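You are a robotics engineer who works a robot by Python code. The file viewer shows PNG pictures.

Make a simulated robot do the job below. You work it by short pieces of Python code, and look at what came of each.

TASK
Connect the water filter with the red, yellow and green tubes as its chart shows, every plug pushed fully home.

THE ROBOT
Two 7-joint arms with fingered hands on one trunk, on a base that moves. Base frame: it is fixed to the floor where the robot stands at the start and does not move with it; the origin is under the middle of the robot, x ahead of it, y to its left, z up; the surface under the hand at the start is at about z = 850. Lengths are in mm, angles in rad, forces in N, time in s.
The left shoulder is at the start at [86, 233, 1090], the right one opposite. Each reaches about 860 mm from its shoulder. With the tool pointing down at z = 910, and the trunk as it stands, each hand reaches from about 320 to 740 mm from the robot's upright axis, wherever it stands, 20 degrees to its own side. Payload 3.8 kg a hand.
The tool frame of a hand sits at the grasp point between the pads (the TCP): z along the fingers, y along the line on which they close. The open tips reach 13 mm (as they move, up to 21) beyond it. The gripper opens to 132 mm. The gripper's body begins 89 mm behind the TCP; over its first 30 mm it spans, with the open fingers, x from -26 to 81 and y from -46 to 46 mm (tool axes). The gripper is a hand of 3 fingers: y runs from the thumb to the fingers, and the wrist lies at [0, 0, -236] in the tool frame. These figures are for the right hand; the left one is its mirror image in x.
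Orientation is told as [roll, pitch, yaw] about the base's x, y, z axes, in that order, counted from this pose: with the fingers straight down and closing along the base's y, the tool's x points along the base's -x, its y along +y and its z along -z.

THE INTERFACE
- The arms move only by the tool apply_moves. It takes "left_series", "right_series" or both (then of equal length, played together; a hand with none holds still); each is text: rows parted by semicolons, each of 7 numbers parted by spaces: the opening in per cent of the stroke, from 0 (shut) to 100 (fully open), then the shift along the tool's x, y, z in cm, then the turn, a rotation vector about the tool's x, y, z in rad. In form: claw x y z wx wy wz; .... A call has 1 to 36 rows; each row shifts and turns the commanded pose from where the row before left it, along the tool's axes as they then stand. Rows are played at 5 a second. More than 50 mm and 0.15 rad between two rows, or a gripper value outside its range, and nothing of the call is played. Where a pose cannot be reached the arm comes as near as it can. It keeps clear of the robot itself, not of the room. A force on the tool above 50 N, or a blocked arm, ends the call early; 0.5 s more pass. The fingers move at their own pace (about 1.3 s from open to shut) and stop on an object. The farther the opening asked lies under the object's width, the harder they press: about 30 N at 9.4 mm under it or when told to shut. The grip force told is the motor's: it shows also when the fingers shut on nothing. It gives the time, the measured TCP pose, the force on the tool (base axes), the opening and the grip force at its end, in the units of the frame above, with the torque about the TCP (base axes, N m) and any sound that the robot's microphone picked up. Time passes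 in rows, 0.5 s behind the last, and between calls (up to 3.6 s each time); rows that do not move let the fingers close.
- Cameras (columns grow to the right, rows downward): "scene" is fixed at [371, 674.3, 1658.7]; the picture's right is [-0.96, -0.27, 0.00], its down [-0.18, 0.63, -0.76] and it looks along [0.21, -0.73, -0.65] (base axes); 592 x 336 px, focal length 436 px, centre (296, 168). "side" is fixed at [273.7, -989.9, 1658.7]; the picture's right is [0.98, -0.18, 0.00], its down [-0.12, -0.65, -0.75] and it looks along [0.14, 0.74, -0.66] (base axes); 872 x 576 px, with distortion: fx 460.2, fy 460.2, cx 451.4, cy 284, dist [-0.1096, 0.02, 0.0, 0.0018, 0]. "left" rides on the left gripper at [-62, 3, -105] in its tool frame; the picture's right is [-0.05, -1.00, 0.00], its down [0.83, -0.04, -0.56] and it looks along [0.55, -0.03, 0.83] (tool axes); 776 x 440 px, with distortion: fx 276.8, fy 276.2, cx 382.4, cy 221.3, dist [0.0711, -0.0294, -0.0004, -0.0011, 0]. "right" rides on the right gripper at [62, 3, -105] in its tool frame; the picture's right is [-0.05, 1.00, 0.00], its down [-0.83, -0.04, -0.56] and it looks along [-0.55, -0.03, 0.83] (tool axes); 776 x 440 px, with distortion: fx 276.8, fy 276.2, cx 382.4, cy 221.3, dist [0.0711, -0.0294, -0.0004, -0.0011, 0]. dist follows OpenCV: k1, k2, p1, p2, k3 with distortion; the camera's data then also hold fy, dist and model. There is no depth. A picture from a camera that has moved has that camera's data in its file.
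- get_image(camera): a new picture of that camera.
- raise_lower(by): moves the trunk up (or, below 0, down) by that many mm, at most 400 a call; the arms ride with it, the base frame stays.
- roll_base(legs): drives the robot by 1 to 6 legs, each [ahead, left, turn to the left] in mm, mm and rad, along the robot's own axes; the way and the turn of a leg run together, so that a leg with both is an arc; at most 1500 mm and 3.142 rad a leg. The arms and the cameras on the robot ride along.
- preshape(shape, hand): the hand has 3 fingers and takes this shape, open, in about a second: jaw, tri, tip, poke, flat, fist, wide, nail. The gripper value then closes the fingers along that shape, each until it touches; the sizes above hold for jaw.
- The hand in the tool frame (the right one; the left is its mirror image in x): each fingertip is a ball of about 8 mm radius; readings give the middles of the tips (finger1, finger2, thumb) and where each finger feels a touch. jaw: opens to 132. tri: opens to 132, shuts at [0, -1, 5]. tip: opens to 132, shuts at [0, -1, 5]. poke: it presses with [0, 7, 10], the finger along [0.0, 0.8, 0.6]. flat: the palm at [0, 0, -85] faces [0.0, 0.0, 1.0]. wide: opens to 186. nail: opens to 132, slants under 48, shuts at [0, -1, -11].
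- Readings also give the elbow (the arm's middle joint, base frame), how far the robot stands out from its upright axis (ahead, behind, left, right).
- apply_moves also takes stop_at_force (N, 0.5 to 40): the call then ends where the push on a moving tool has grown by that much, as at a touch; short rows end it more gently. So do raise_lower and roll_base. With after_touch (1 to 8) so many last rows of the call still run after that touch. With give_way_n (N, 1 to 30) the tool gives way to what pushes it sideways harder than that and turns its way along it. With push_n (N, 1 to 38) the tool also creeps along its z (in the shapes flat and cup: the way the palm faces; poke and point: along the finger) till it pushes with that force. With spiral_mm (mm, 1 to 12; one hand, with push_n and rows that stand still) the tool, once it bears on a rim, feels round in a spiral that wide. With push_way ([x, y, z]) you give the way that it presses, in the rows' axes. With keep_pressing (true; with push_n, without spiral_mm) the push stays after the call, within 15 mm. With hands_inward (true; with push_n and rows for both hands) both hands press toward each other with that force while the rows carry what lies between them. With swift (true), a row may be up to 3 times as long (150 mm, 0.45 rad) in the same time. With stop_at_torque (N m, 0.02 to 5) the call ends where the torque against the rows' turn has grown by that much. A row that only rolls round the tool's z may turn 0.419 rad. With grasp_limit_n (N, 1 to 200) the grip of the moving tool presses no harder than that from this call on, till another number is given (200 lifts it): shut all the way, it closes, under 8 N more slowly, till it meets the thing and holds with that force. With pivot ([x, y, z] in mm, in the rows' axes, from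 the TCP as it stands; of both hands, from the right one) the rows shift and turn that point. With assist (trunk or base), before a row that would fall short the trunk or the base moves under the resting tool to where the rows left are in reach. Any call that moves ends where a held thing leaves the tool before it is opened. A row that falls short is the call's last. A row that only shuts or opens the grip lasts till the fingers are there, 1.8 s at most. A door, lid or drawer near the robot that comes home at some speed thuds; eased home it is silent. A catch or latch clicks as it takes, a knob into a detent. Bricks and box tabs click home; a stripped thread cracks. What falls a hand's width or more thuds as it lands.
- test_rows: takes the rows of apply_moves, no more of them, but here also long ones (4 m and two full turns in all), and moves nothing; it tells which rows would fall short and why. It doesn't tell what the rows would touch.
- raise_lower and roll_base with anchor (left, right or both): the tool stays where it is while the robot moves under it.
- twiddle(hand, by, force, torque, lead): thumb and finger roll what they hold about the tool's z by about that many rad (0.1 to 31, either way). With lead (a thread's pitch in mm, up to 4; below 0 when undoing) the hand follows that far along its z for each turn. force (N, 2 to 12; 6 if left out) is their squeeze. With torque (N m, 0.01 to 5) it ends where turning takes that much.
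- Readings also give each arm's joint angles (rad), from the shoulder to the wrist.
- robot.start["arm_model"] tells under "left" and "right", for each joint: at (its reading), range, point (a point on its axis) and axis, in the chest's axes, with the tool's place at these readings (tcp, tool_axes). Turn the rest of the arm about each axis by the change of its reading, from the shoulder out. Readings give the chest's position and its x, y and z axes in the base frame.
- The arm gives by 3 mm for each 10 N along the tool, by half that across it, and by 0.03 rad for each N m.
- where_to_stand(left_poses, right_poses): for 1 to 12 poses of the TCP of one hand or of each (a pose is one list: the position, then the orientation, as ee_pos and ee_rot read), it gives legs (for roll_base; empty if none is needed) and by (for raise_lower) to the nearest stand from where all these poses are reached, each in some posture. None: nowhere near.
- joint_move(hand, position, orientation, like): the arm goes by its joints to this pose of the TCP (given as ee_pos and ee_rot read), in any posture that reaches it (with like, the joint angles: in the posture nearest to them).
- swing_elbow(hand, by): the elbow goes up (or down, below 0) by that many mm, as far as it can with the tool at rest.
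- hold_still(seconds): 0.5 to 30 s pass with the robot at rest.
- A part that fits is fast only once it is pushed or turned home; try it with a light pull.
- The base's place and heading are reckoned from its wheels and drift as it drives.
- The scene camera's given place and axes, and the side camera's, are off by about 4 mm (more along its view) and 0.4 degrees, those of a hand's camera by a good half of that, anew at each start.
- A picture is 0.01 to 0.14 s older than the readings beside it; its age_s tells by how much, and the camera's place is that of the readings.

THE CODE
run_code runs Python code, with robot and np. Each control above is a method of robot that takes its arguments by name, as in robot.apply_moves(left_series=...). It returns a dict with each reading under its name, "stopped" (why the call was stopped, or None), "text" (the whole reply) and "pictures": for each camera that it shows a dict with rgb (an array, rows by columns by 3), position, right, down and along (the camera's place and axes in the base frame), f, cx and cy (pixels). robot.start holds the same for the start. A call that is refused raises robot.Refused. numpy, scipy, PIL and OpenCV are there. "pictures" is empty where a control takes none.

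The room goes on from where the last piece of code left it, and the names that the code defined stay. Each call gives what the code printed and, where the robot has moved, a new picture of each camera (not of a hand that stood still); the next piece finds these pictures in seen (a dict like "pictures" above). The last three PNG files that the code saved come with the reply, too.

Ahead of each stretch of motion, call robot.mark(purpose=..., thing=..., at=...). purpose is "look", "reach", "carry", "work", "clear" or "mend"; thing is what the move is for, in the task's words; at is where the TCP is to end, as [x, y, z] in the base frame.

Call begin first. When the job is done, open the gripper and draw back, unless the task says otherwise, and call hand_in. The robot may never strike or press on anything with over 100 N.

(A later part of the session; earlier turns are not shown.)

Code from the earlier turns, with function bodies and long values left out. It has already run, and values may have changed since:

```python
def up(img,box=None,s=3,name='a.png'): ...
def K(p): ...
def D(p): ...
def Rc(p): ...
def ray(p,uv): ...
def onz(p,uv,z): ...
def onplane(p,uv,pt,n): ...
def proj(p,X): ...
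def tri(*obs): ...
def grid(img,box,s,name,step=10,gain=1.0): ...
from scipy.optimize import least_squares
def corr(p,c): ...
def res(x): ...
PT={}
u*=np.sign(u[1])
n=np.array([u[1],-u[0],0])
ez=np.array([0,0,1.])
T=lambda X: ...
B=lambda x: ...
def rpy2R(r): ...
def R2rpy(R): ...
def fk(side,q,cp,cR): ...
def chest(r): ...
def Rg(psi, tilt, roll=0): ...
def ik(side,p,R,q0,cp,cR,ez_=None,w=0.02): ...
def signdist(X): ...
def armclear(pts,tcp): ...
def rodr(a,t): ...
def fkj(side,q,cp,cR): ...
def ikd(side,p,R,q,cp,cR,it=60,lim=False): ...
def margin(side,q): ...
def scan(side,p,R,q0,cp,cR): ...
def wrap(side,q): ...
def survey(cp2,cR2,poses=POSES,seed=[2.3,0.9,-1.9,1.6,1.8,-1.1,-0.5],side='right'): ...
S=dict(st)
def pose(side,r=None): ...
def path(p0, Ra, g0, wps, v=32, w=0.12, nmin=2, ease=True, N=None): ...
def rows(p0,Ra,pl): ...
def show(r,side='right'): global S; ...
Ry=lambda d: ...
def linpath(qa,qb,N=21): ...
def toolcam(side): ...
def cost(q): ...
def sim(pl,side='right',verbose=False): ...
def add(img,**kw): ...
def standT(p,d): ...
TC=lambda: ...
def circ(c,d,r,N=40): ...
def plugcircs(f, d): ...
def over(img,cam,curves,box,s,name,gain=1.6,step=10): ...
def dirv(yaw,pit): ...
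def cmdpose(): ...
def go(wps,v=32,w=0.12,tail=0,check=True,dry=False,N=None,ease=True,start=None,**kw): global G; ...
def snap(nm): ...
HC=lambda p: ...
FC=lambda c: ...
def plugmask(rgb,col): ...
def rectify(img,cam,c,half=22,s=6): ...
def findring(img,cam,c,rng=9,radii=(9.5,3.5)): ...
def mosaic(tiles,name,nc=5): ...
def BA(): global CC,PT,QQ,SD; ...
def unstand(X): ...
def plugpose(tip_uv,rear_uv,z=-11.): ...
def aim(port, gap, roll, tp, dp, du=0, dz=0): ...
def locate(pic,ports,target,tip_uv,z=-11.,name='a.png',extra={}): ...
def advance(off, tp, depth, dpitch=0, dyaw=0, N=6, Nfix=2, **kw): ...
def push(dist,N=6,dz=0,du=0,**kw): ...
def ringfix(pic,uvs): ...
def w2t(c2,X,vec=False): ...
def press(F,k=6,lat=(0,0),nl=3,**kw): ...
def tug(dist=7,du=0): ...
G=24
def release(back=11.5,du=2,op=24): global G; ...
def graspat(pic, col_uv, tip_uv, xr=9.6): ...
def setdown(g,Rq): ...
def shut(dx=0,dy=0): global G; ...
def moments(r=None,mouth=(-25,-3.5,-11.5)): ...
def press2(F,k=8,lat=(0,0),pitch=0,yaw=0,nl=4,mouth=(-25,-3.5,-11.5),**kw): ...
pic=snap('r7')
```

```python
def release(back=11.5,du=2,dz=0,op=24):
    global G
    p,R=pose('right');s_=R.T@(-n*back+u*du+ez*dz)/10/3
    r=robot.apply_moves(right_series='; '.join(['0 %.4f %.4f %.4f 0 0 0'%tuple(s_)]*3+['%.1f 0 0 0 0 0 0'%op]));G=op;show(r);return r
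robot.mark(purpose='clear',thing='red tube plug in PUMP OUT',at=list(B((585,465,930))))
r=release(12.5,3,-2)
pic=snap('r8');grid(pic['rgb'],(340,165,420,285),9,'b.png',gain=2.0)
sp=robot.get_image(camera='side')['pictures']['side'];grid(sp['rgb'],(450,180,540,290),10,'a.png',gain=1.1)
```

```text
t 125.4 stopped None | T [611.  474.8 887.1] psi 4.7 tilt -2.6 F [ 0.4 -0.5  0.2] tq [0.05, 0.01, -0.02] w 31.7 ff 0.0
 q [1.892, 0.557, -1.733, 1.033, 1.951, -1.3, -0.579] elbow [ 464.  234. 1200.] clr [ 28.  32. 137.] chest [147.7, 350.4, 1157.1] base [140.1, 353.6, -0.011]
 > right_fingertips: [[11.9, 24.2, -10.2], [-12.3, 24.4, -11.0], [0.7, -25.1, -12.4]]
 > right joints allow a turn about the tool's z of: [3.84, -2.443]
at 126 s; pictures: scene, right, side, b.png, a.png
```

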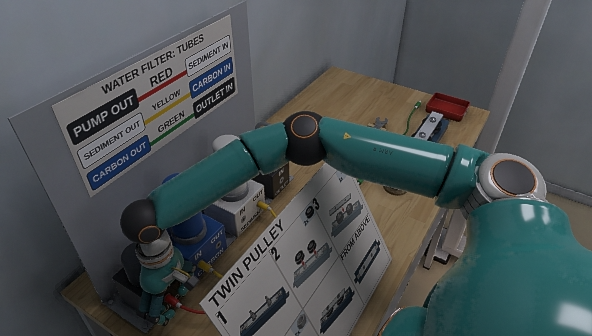

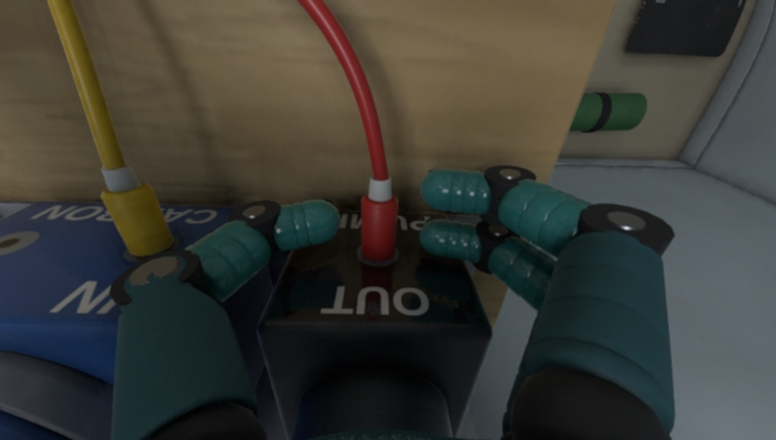

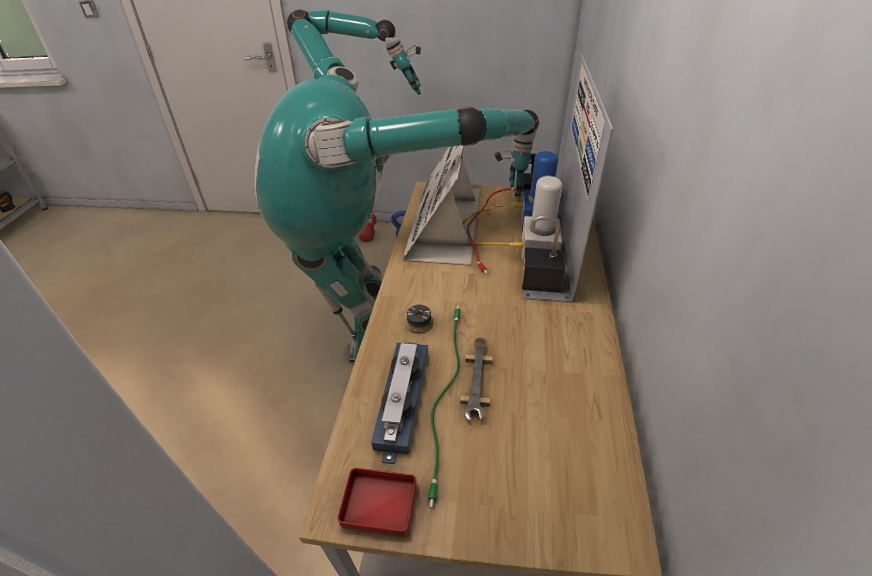

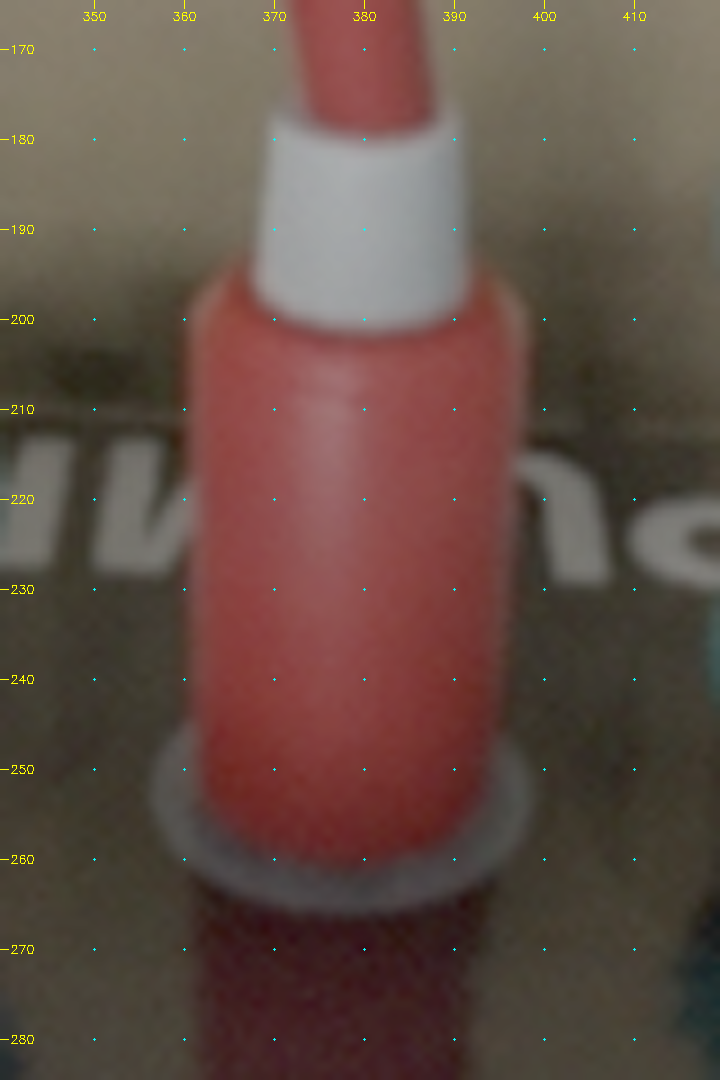

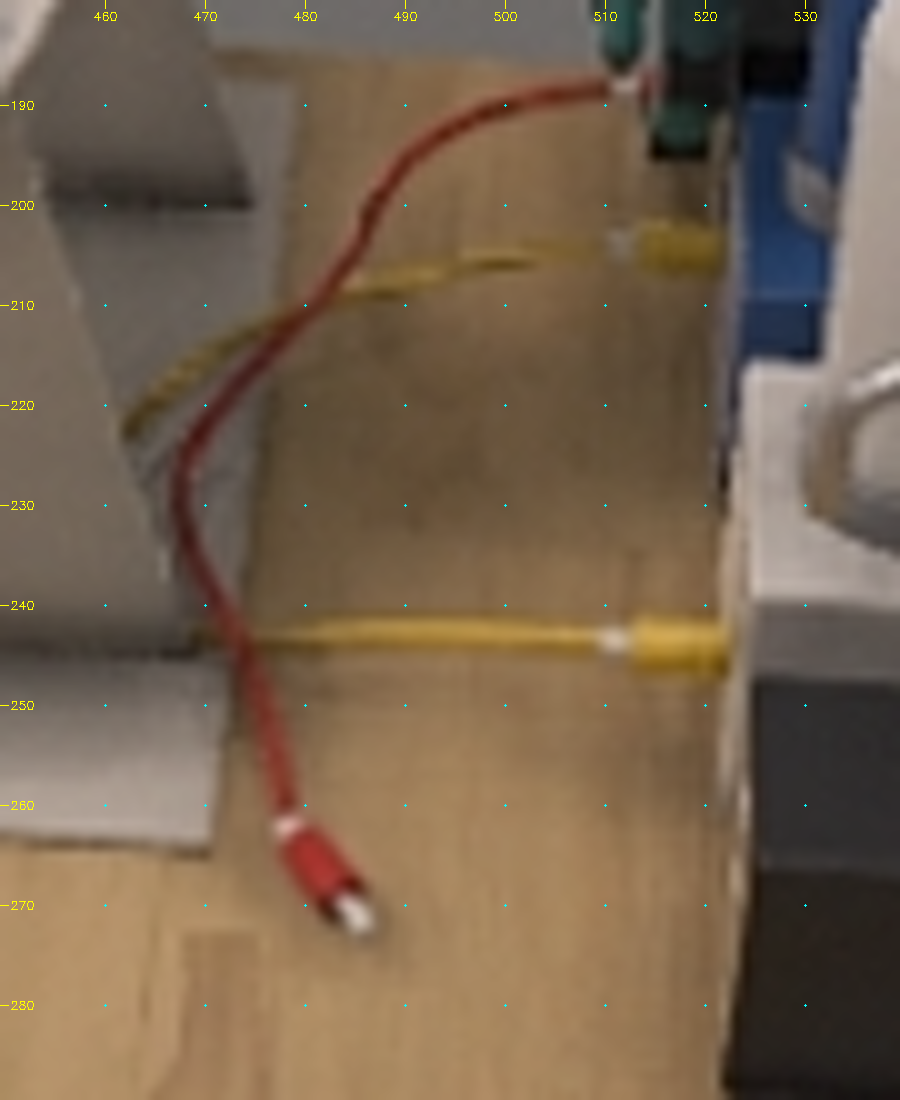

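```python
b=unstand(onz(FC('side'),(478.8,262.8),859));t=unstand(onz(FC('side'),(485,271),857.5));print(T(b),T(t))
d=t-b;d[2]=0;d/=np.linalg.norm(d);psi=np.degrees(np.arctan2(d@u,d@n));g=b+9.5*d;g[2]=847;print(psi,T(g))
p,R=pose('right')
wps=[(p-7*n+ez*16,R,24),(B((586,462,935)),Rg(-2,0,0),22),(B((572,330,945)),Rg(-30,0),20),(B((550,190,935)),Rg(-52,0),18.5),(g+ez*30,Rg(psi,0),18.5)]
pl=go(wps,v=28,w=0.12,dry=True)
```

```text
[515.49 115.57 859.  ] [534.55  83.87 857.5 ]
-58.98427534539851 [520.39 107.43 847.  ]
[607. 475. 896.] 0 [ 1.91  0.57 -1.73  1.06  1.95 -1.31 -0.56] [ 463.  232. 1206.] 34
[598. 472. 915.] 0 [ 1.95  0.62 -1.73  1.16  1.95 -1.3  -0.47] [ 463.  220. 1224.] 50
[586. 462. 935.] 0 [ 2.    0.69 -1.75  1.3   1.94 -1.28 -0.31] [ 461.  201. 1246.] 69
[579. 445. 939.] 0 [ 2.02  0.75 -1.76  1.39  1.94 -1.26 -0.19] [ 460.  182. 1255.] 76
[576. 420. 942.] 0 [ 2.03  0.83 -1.78  1.48  1.93 -1.25 -0.09] [ 459.  158. 1263.] 80
[575. 389. 944.] 0 [ 2.04  0.92 -1.81  1.56  1.92 -1.23 -0.  ] [ 455.  130. 1269.] 82
[574. 357. 945.] 0 [ 2.05  1.01 -1.83  1.64  1.92 -1.22  0.07] [ 449.  102. 1275.] 83
[572. 328. 945.] 0 [ 2.05  1.09 -1.86  1.7   1.9  -1.21  0.15] [ 441.   77. 1278.] 82
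[568. 301. 945.] 0 [ 2.06  1.17 -1.88  1.75  1.89 -1.2   0.2 ] [ 432.   54. 1281.] 80
[565. 273. 943.] 0 [ 2.06  1.24 -1.9   1.8   1.88 -1.19  0.24] [ 422.   31. 1282.] 76
[561. 246. 941.] 0 [ 2.06  1.32 -1.92  1.85  1.86 -1.19  0.28] [ 410.   10. 1282.] 72
[556. 219. 939.] 0 [ 2.06  1.39 -1.94  1.89  1.84 -1.18  0.32] [ 397.  -11. 1281.] 66
[551. 195. 936.] 0 [ 2.06  1.46 -1.96  1.92  1.82 -1.18  0.35] [ 384.  -29. 1279.] 60
[545. 172. 930.] 0 [ 2.05  1.52 -1.98  1.95  1.8  -1.17  0.36] [ 371.  -45. 1276.] 52
[538. 150. 917.] 0 [ 2.03  1.58 -2.01  1.98  1.77 -1.14  0.36] [ 359.  -59. 1271.] 40
[530. 129. 899.] 0 [ 2.    1.63 -2.03  2.    1.73 -1.1   0.37] [ 349.  -71. 1265.] 29
[524. 114. 884.] 0 [ 1.97  1.65 -2.06  2.01  1.7  -1.07  0.37] [ 342.  -78. 1261.] 24
[520. 107. 877.] 0 [ 1.95  1.67 -2.07  2.01  1.68 -1.05  0.38] [ 339.  -81. 1259.] 23
sim: rows 18 err 0.0 clr 23 margin 0.5 q [ 1.95  1.67 -2.07  2.01  1.68 -1.05  0.38] elbow [ 339.  -81. 1259.]
at 126 s; pictures: none, as the robot has not moved
```

```python
cp,cR=chest(S)
for ddu in [0,-80,-130]:
    q=np.array(S['right_joint angles']);pl1=path(p,R,24,wps[:2])
    for a,b_,g_ in pl1: q,e=ikd('right',a,b_,q,cp,cR,lim=True)
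    cp2=cp+ddu*u;cl=[]
    for a,b_,g_ in path(a+ddu*u,b_,22,wps[3:]+[(g,Rg(psi,0),18)]):
        q,e=ikd('right',a,b_,q,cp2,cR,lim=True);cl.append(armclear(fkj('right',q,cp2,cR)[2],a).min())
    print(ddu,np.round(cl),q)
```

```text
0 [72. 76. 78. 78. 77. 74. 71. 67. 62. 57. 44. 31. 24. 21. 21.] [ 1.89  1.62 -2.09  1.99  1.65 -0.97  0.4 ]
-80 [72. 75. 77. 78. 77. 75. 73. 69. 63. 51. 37. 30. 29. 30.] [ 1.93  1.42 -2.07  2.01  1.64 -0.96  0.62]
-130 [72. 74. 76. 77. 78. 77. 75. 70. 63. 52. 39. 33. 33. 34.] [ 1.95  1.28 -2.06  1.98  1.66 -0.95  0.74]
at 126 s; pictures: none, as the robot has not moved
```

```python
robot.mark(purpose='reach',thing='second red tube plug',at=list(g))
r=go(wps,v=28,w=0.12)
pic=snap('r9');grid(pic['rgb'],(330,125,440,255),9,'a.png',gain=1.8)
```

```text
sim: rows 18 err 0.0 clr 23 margin 0.5 q [ 1.95  1.67 -2.07  2.01  1.68 -1.05  0.38] elbow [ 339.  -81. 1259.]
t 130.0 stopped None | T [520.9 106.2 875.2] psi -59.0 tilt 0.0 F [-0.3  0.4 -0.2] tq [0.0, 0.01, -0.04] w 24.8 ff 0.0
 q [1.899, 1.656, -2.035, 2.0, 1.681, -1.042, 0.37] elbow [ 339.  -80. 1259.] clr [183.  25.  38.] chest [145.9, 350.3, 1160.8] base [140.2, 353.6, -0.011]
 > right_fingertips: [[12.3, 20.3, -11.2], [-11.3, 19.8, -10.7], [-0.1, -22.3, -11.7]]
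 > right joints allow a turn about the tool's z of: [2.618, -3.316]
at 130 s; pictures: scene, right, side, a.png
```

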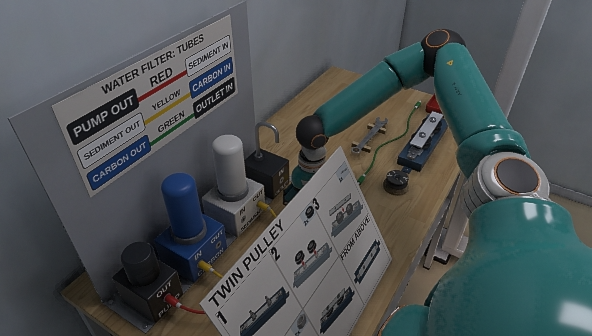

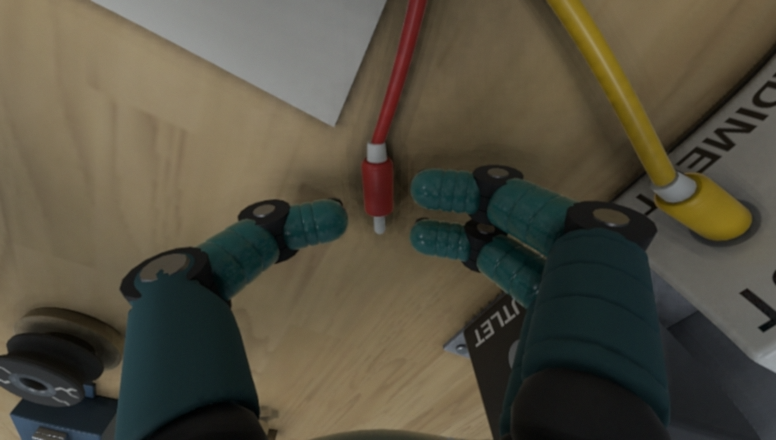

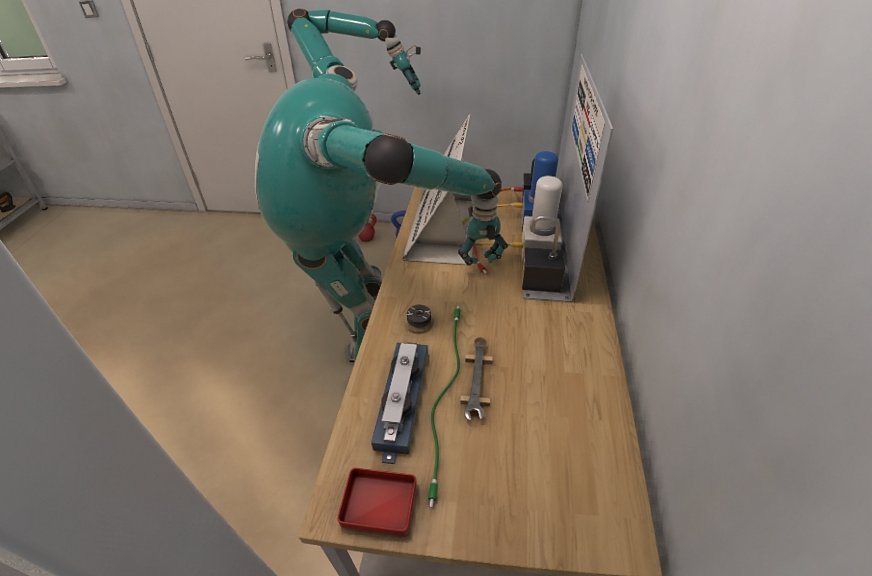

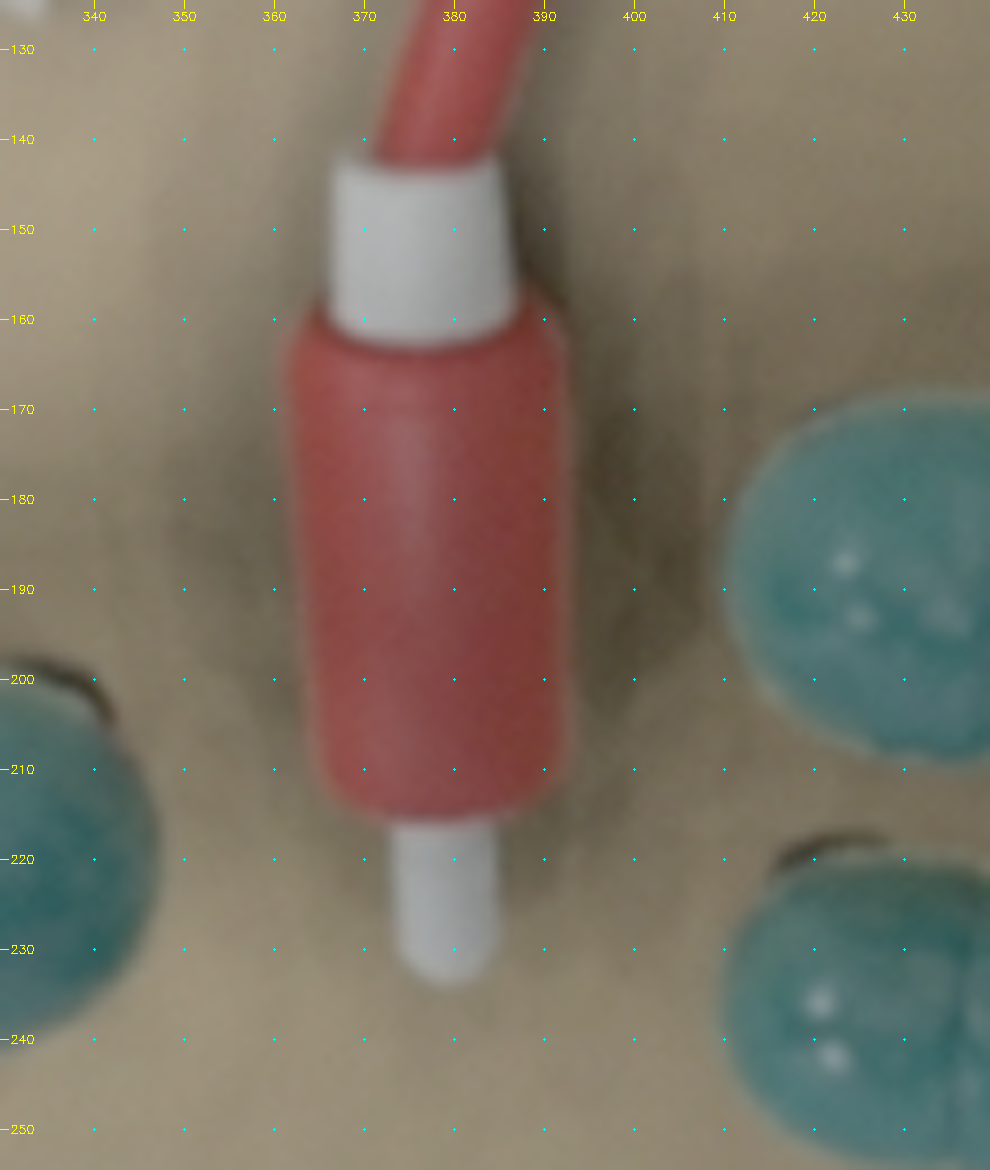

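```python
g,Rq=graspat(pic,(376.5,163),(379,228.5),xr=9.2)
setdown(g,Rq)
pic=snap('r2g');grid(pic['rgb'],(300,140,480,290),7,'a.png',gain=1.8)
```

```text
psi -60.9 L 39.7 g [518.46 109.46 847.  ]
sim: rows 5 err 0.0 clr 18 margin 0.51 q [ 1.85  1.61 -2.06  1.99  1.64 -0.97  0.44] elbow [ 351.  -74. 1252.]
t 131.6 stopped None | T [519.3 110.5 849.5] psi -60.6 tilt 0.0 F [-0.3 -0.1 -0.5] tq [-0.03, -0.03, 0.03] w 24.8 ff 0.1
 q [1.841, 1.613, -2.046, 1.991, 1.641, -0.976, 0.435] elbow [ 351.  -74. 1255.] clr [174.  19.  41.] chest [145.9, 350.4, 1160.8] base [140.2, 353.5, -0.011]
 > right_fingertips: [[12.3, 20.3, -11.2], [-11.3, 19.8, -10.7], [-0.1, -22.3, -11.7]]
 > right joints allow a turn about the tool's z of: [2.443, -3.316]
t 132.5 stopped None | T [519.  110.4 848.4] psi -60.6 tilt 0.0 F [-0.6 -0.6 -0.6] tq [-0.02, 0.0, -0.02] w 24.8 ff 0.1
 q [1.836, 1.609, -2.046, 1.99, 1.637, -0.969, 0.436] elbow [ 352.  -76. 1251.] clr [173.  19.  42.] chest [145.8, 350.4, 1160.8] base [140.2, 353.5, -0.011]
 > right_fingertips: [[12.3, 20.3, -11.2], [-11.3, 19.8, -10.7], [-0.1, -22.3, -11.7]]
 > right joints allow a turn about the tool's z of: [2.443, -3.316]
at 132 s; pictures: scene, right, side, a.png
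```

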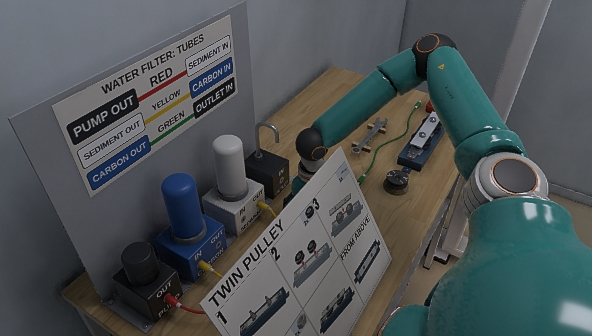

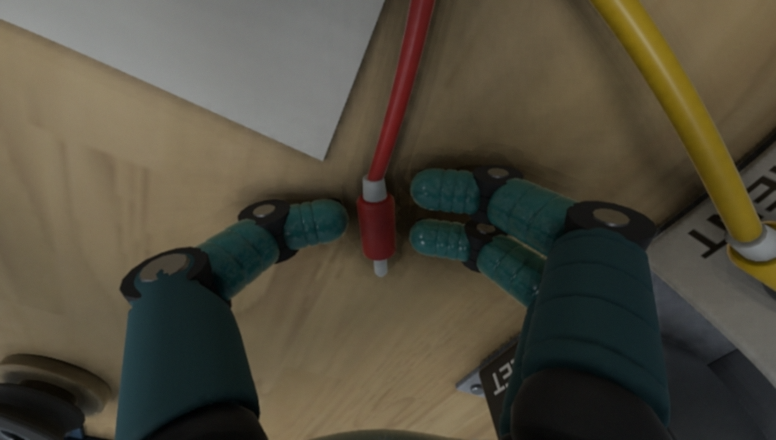

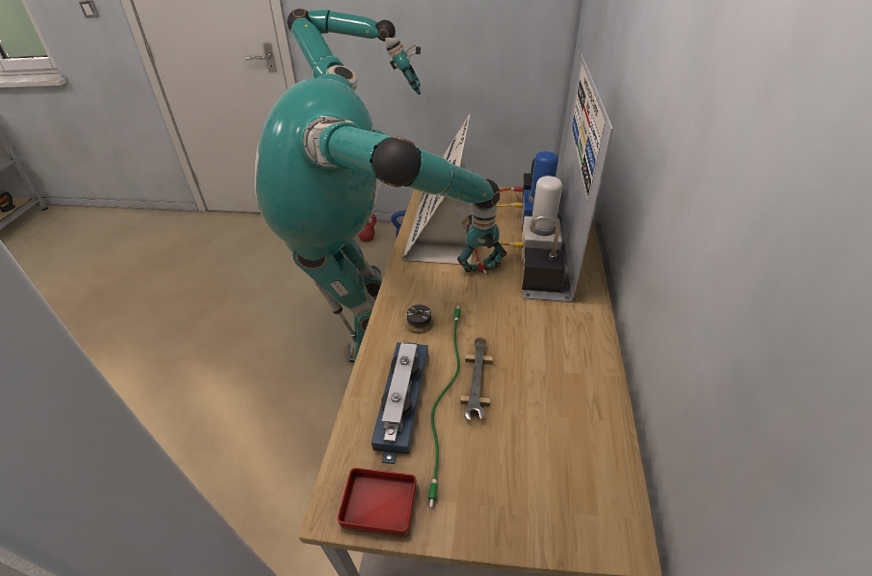

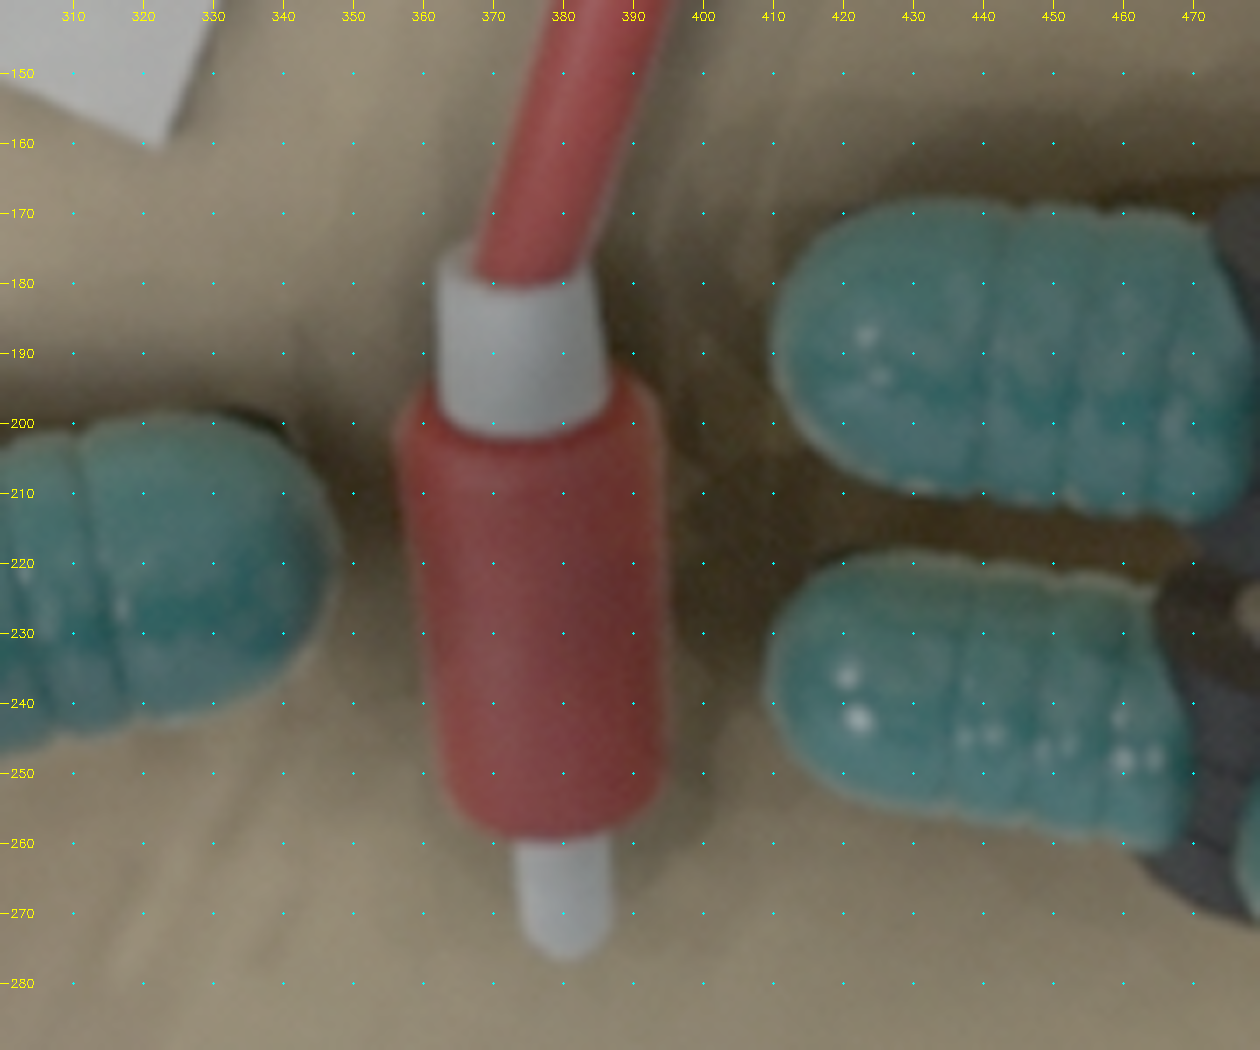

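```python
r=robot.apply_moves(right_series='18.5 -0.1 -0.12 0.15 0 0 0; 18.5 0 0 0 0 0 0; 18.5 0 0 0 0 0 0; 0 0 0 0 0 0 0; 0 0 0 0 0 0 0; 0 0 0 0 0 0 0',push_n=3,grasp_limit_n=5);G=0;show(r)
pic=snap('r2g2');grid(pic['rgb'],(300,140,480,290),7,'a.png',gain=1.8)
```

```text
t 134.2 stopped None | T [519.1 108.4 845.7] psi -60.6 tilt 0.0 F [ 1.2 -0.2  2.2] tq [0.02, -0.02, 0.02] w 10.6 ff 5.0
 q [1.831, 1.613, -2.044, 1.991, 1.632, -0.965, 0.436] elbow [ 353.  -74. 1251.] clr [174.  20.  42.] chest [145.8, 350.6, 1160.8] base [140.2, 353.6, -0.011]
 > right_fingertips: [[12.2, 11.8, -11.2], [-11.9, 10.6, -10.8], [0.3, -17.5, -12.3]]
 > right_touch: [[10.1, 9.3, -6.1], [-11.0, 6.7, -6.8], [0.9, -11.3, -10.3]]
 > right joints allow a turn about the tool's z of: [2.443, -3.316]
at 134 s; pictures: scene, right, side, a.png
```

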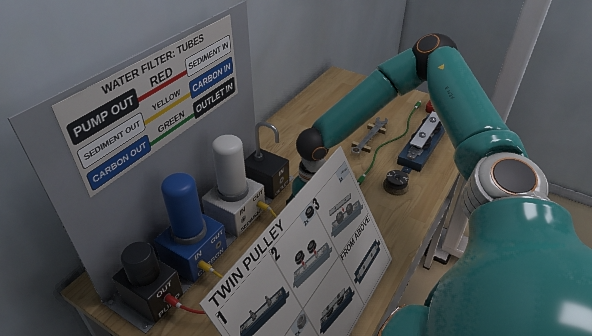

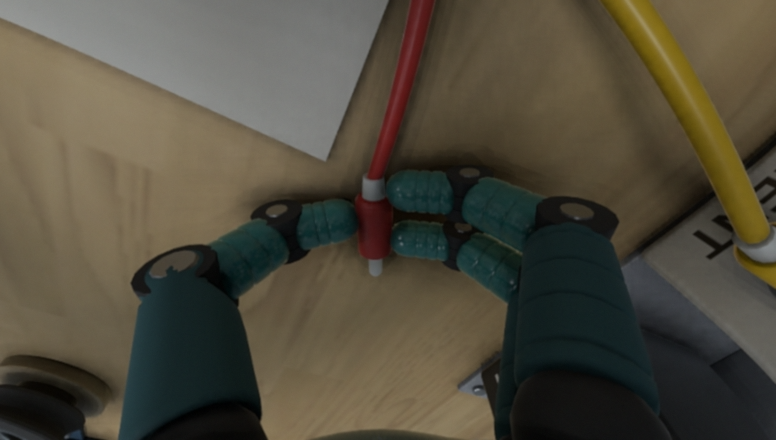

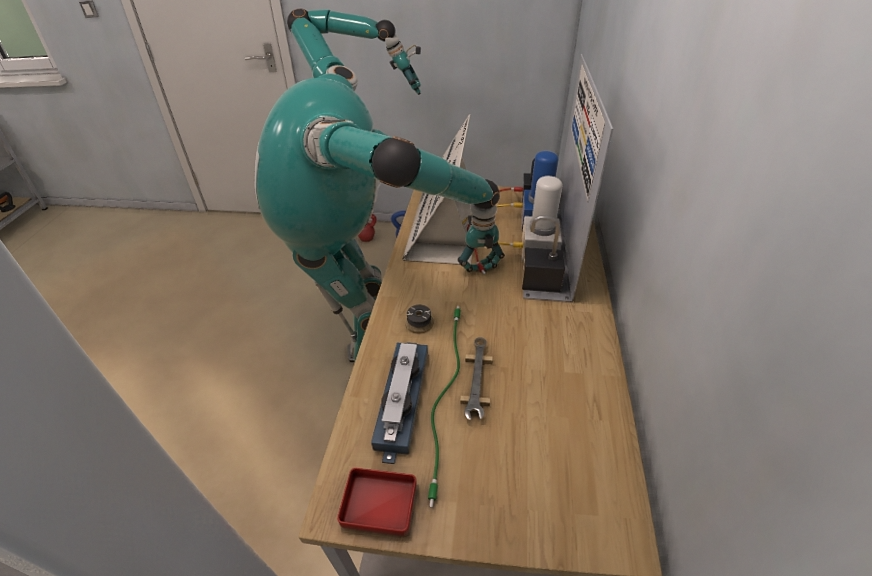

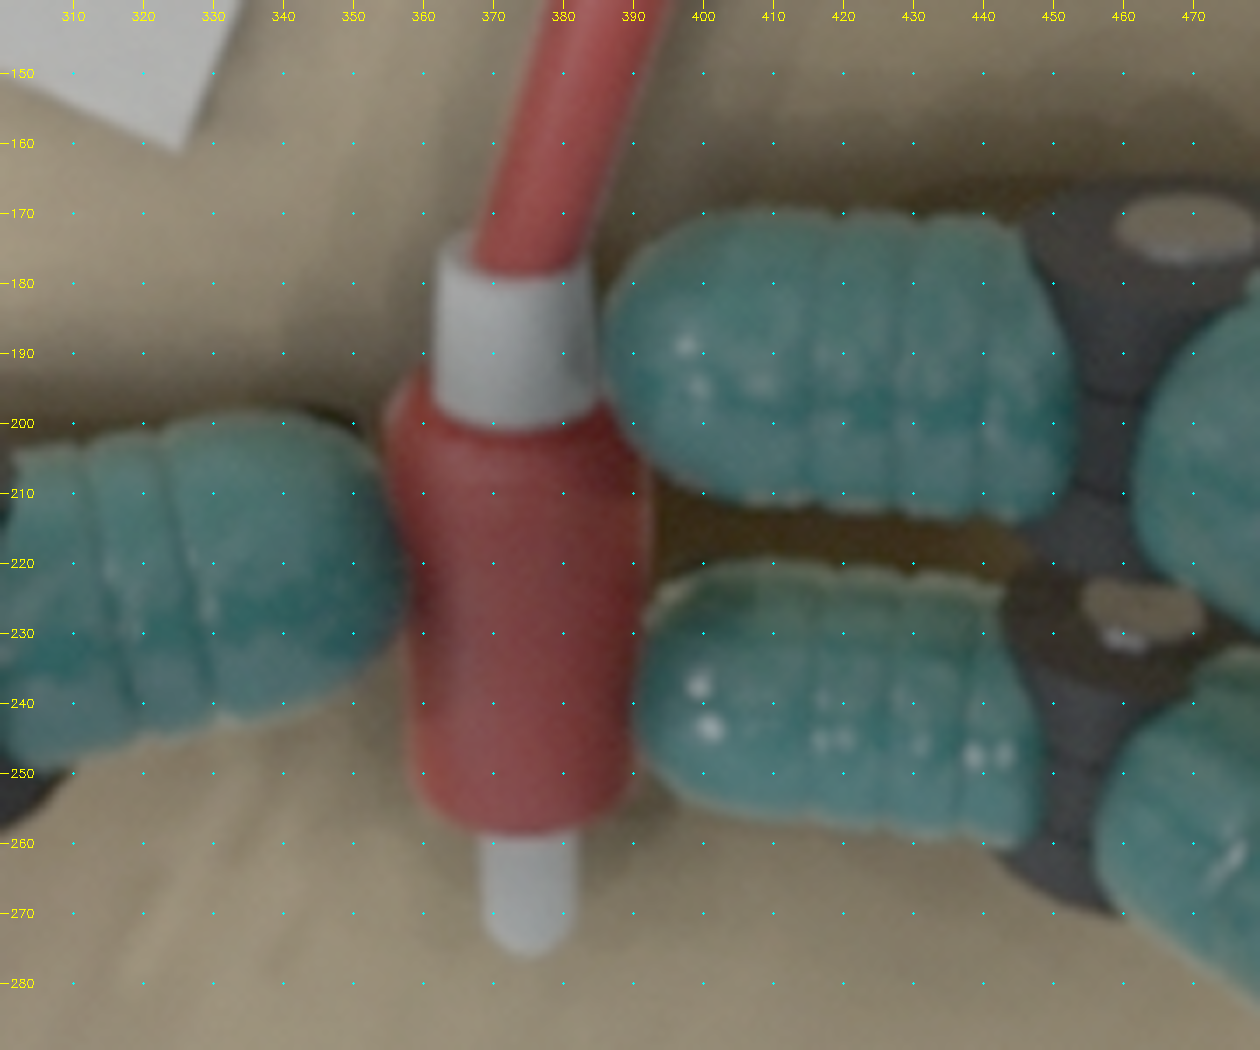

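```python
tp,dp=plugpose((377,270.5),(376.3,197))
robot.mark(purpose='carry',thing='second red tube plug to SEDIMENT IN',at=list(B((614,228,883))))
p,R=pose('right')
pa,Ra=aim('sed_in',18,-5,tp,dp,dz=1);print(T(pa))
wps=[(p+ez*28+2*n,Rg(-59,0),0),(B((540,135,920)),Rg(-40,0),0),(B((574,212,922)),Rg(-6,0,-3),0),(pa,Ra,0)]
pl=path(p,R,0,[(p,R,0)],N=1)+path(p,R,0,wps,v=16,w=0.13);c,e=sim(pl)
if c>15 and e<2:
    r=robot.apply_moves(right_series=rows(p,R,pl),grasp_limit_n=12);show(r)
    pic=snap('s1');grid(pic['rgb'],(330,160,430,330),7,'b.png',gain=2.0)
```

```text
tip [-29.99  -3.16 -11.  ] rear [  9.28  -0.91 -11.  ] len 39.3 yaw -3.3
[584.54 225.4  883.94]
sim: rows 17 err 0.0 clr 20 margin 0.51 q [ 1.89  1.22 -1.9   1.72  1.75 -1.17 -0.55] elbow [ 429.   27. 1250.]
t 138.0 stopped None | T [582.6 227.1 883.8] psi 2.9 tilt -0.2 F [ 0.2 -1.1 -0.3] tq [0.03, 0.05, 0.01] w 8.7 ff 8.7
 q [1.918, 1.25, -1.888, 1.747, 1.749, -1.187, -0.529] elbow [ 430.   24. 1246.] clr [97. 42. 98.] chest [149.0, 350.7, 1154.1] base [140.2, 353.5, -0.011]
 > right_fingertips: [[12.2, 11.8, -11.2], [-11.9, 10.6, -10.8], [0.0, -15.3, -11.7]]
 > right_touch: [[8.0, 5.2, -11.1], [-10.8, 4.7, -10.8], [0.1, -8.3, -11.6]]
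 > right joints allow a turn about the tool's z of: [3.665, -2.443]
at 138 s; pictures: scene, right, side, b.png
```

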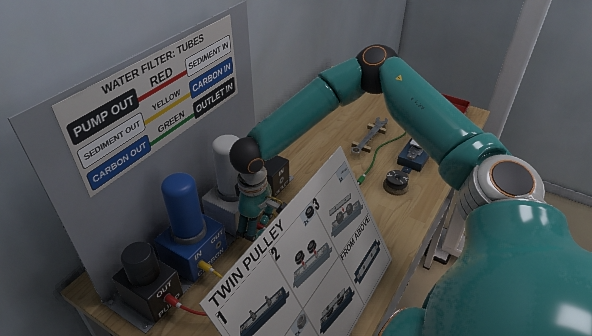

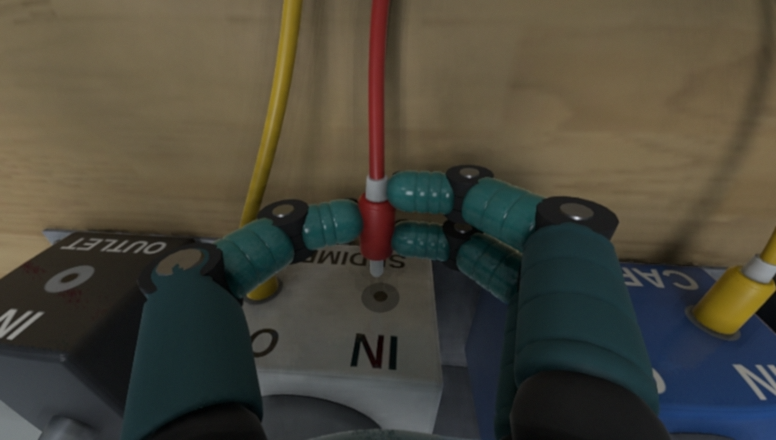

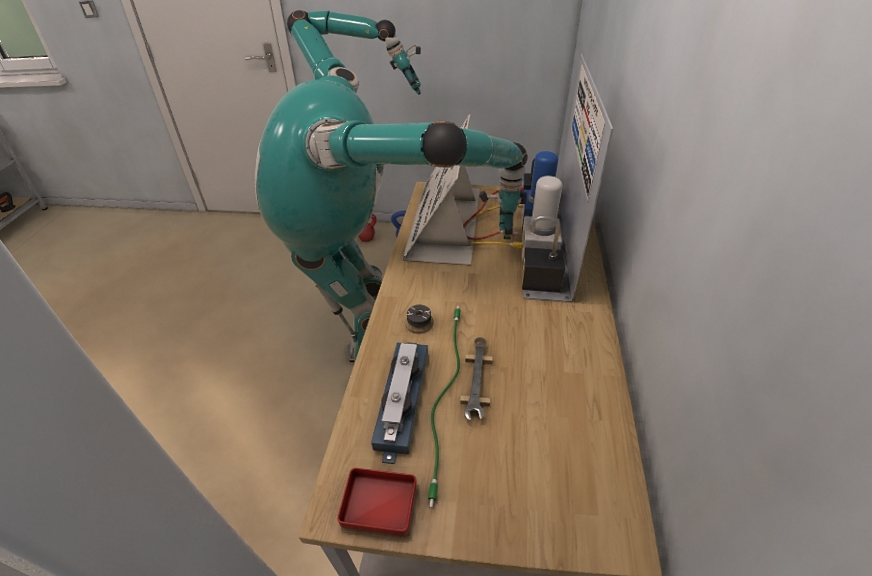

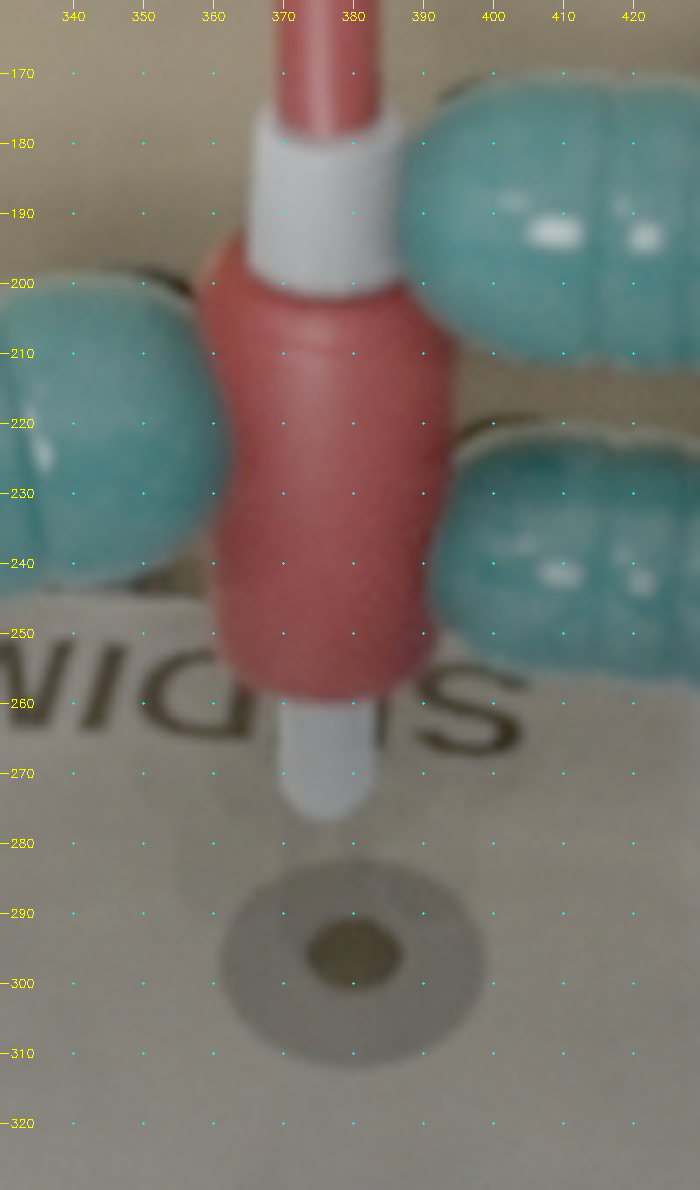

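```python
off,c2=locate(pic,['sed_in','outlet_in'],'sed_in',(376.1,270.4),z=-11.0)
print(w2t(c2,n,True));tp,dp=plugpose((376.1,270.4),(376.2,197.5))
```

```text
sed_in [380.04 296.01] [-0.    1.92 -1.33] 2.19 1.1
outlet_in [ 69.28 277.66] [ 0.   -2.16 -2.34] 2.49 5.2
res [-0.2 -0.3  0.1  0.4] shift [ 2.07 -2.01 -0.4 ]
tip tool [-29.9   -3.58 -11.  ] port minus tip (n,u,z) [17.66  1.66 -0.34]
[-1.   -0.05  0.  ]
tip [-29.9   -3.58 -11.  ] rear [  9.06  -0.96 -11.  ] len 39.0 yaw -3.8
at 138 s; pictures: a.png
```

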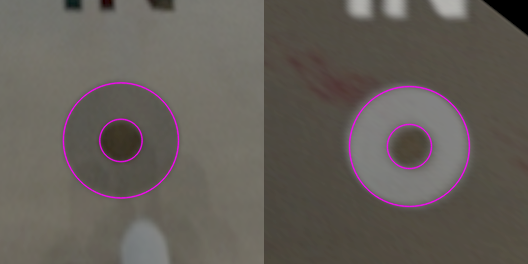

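```python
def locate2(pic,ports,target,tip_uv,z=-11.,name='a.png'):
    cam=HC(pic);uvs=[];tiles=[]
    for k in ports:
        kk_=k.rstrip('*');uv,d,scr,kk,vis=findring(pic['rgb'],cam,PT[kk_],rng=6,radii=(9.5,) if k.endswith('*') else (9.5,3.5));print(k,uv,d,round(scr,2),round(kk,1));uvs.append(uv);tiles.append(vis)
    X=np.array([PT[k.rstrip('*')] for k in ports]);uvs=np.array(uvs);w=np.array([[0.9] if k.endswith('*') else [0.4] for k in ports])
    def mk(x):
        q=corr(cam,np.r_[0,0,0,x[3:6]*.0015]);Rz=rodr(ez,x[6]*.005);q['position']=q['position']+B(x[:3]*[3,3,1.2])
        for k in ['right','down','along']:q[k]=Rz@q[k]
        return q
    s=least_squares(lambda x:np.r_[((proj(mk(x),X)-uvs)/w).ravel(),x],np.zeros(7));c2=mk(s.x);print('res',(s.fun[:-7].reshape(-1,2)*w).ravel().round(1),'shift',T(c2['position']-cam['position']),'yaw',s.x[6]*5)
    tc=TC();t=onplane(tc,tip_uv,[0,0,z],ez);tw=c2['position']+Rc(c2).T@(Rc(tc)@(t-tc['position']))
    off=T(PT[target]-tw);print('port minus tip (n,u,z)',off,'normal in tool',w2t(c2,n,True)*57.3)
    mosaic(tiles,name,len(tiles));return off,t
off,tp=locate2(pic,['sed_in','outlet_in','car_in*'],'sed_in',(376.1,270.4))
if abs(off[2])<1.5 and 15<off[0]<20:
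    robot.mark(purpose='work',thing='second red tube plug into SEDIMENT IN',at=list(B((613,229,884))))
    r=advance(off+[0,0,0.6],tp,4,dyaw=0.8,N=5,Nfix=2,stop_at_force=3)
    pic=snap('s2');grid(pic['rgb'],(330,160,430,330),7,'b.png',gain=2.0)
```

```text
sed_in [380.04 296.01] [-0.    1.92 -1.33] 2.19 1.1
outlet_in [ 69.28 277.66] [-0.   -2.16 -2.34] 2.49 5.2
car_in* [711.89 321.51] [-0.    3.01 -0.2 ] 0.63 2.9
res [ 0.   0.  -0.   0.1 -0.1 -0.5] shift [ 1.68 -2.6  -0.17] yaw 5.13883724645824
port minus tip (n,u,z) [18.05  1.81 -0.52] normal in tool [-57.2   -3.32   0.02]
sim: rows 7 err 0.0 clr 44 margin 0.68 q [ 1.91  1.21 -1.88  1.65  1.78 -1.2  -0.6 ] elbow [ 436.   34. 1241.]
t 140.1 stopped stopped in row 7 (right hand): the force on the tool changed by as much as was asked; the commanded pose now lies on the row's line, as far along as the tool got | T [602.2 227.7 884.4] psi 4.0 tilt -0.2 F [ 1.7  1.  -0.2] tq [-0.01, 0.0, 0.01] w 8.6 ff 11.0
 q [1.901, 1.218, -1.869, 1.662, 1.766, -1.201, -0.6] elbow [ 434.   32. 1243.] clr [ 89.  46. 116.] chest [149.1, 350.7, 1154.1] base [140.2, 353.5, -0.011]
 > right_fingertips: [[12.1, 10.5, -10.8], [-11.9, 10.6, -10.8], [-0.4, -14.8, -12.7]]
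 > right_touch: [[8.9, 4.9, -11.4], [-11.5, 4.9, -11.3], [0.5, -9.1, -12.8]]
 > right joints allow a turn about the tool's z of: [3.84, -2.269]
 > stopped in row 7 (right hand): the force on the tool changed by as much as was asked; the commanded pose now lies on the row's line, as far along as the tool got
moved [19.57  0.63  0.6 ]
at 140 s; pictures: scene, right, side, a.png, b.png
```

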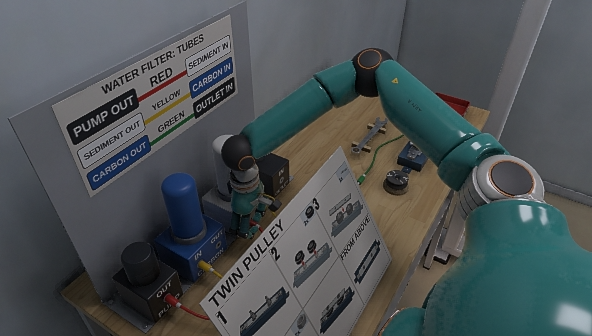

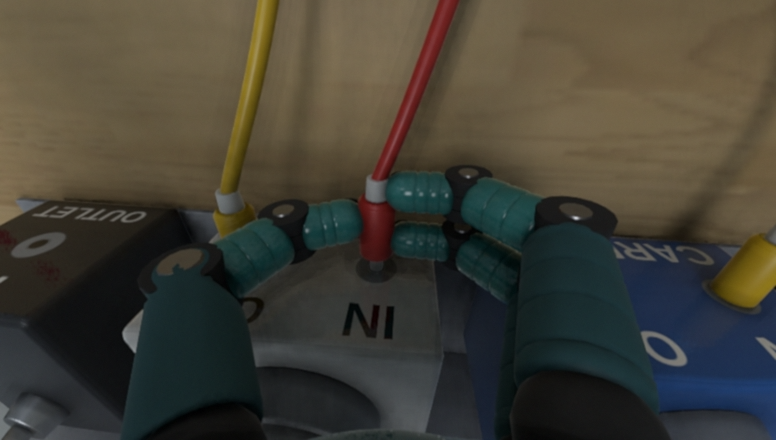

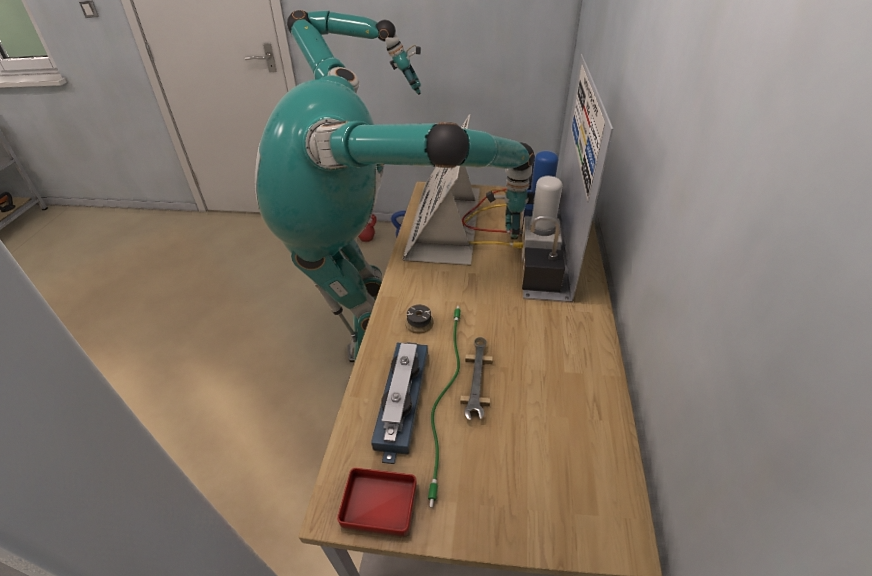

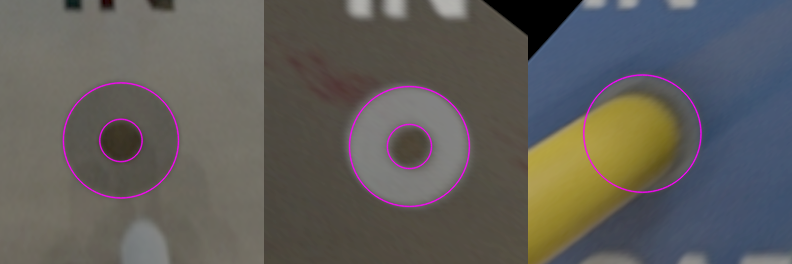

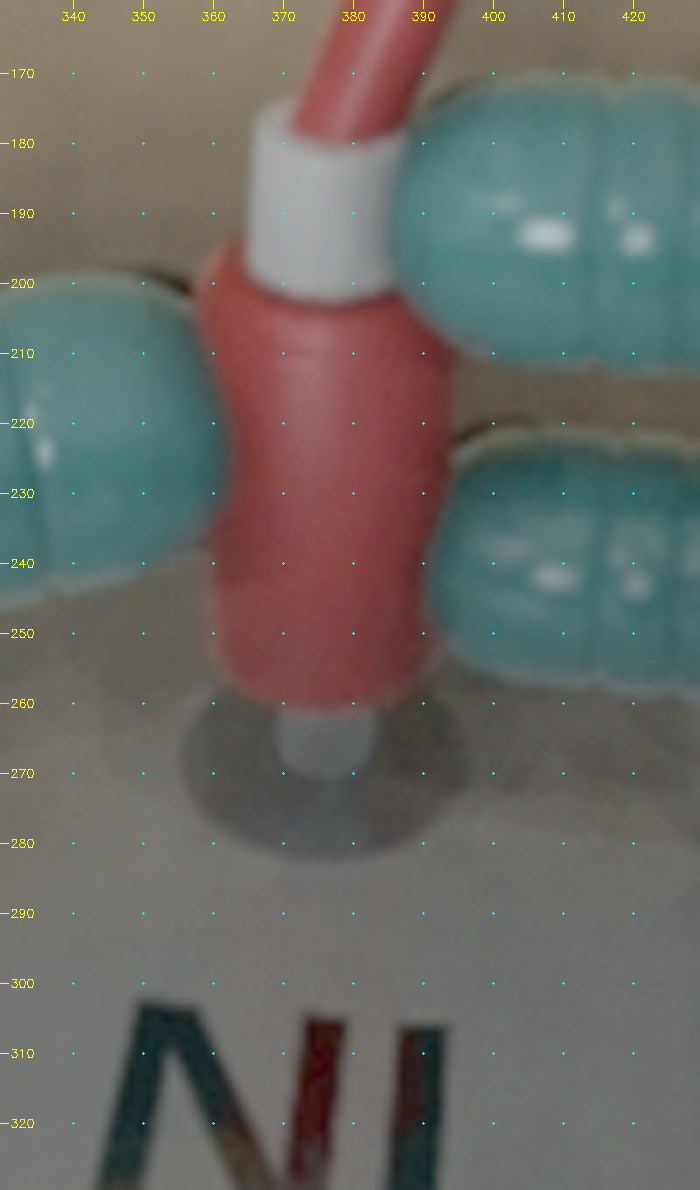

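```python
import inspect
print(pose('right'),G)
```

```text
(array([642.4,  42.4, 884.4]), array([[-0.97,  0.22, -0.02],
       [ 0.22,  0.97, -0.08],
       [ 0.  , -0.09, -1.  ]])) 0
at 140 s; pictures: none, as the robot has not moved
```

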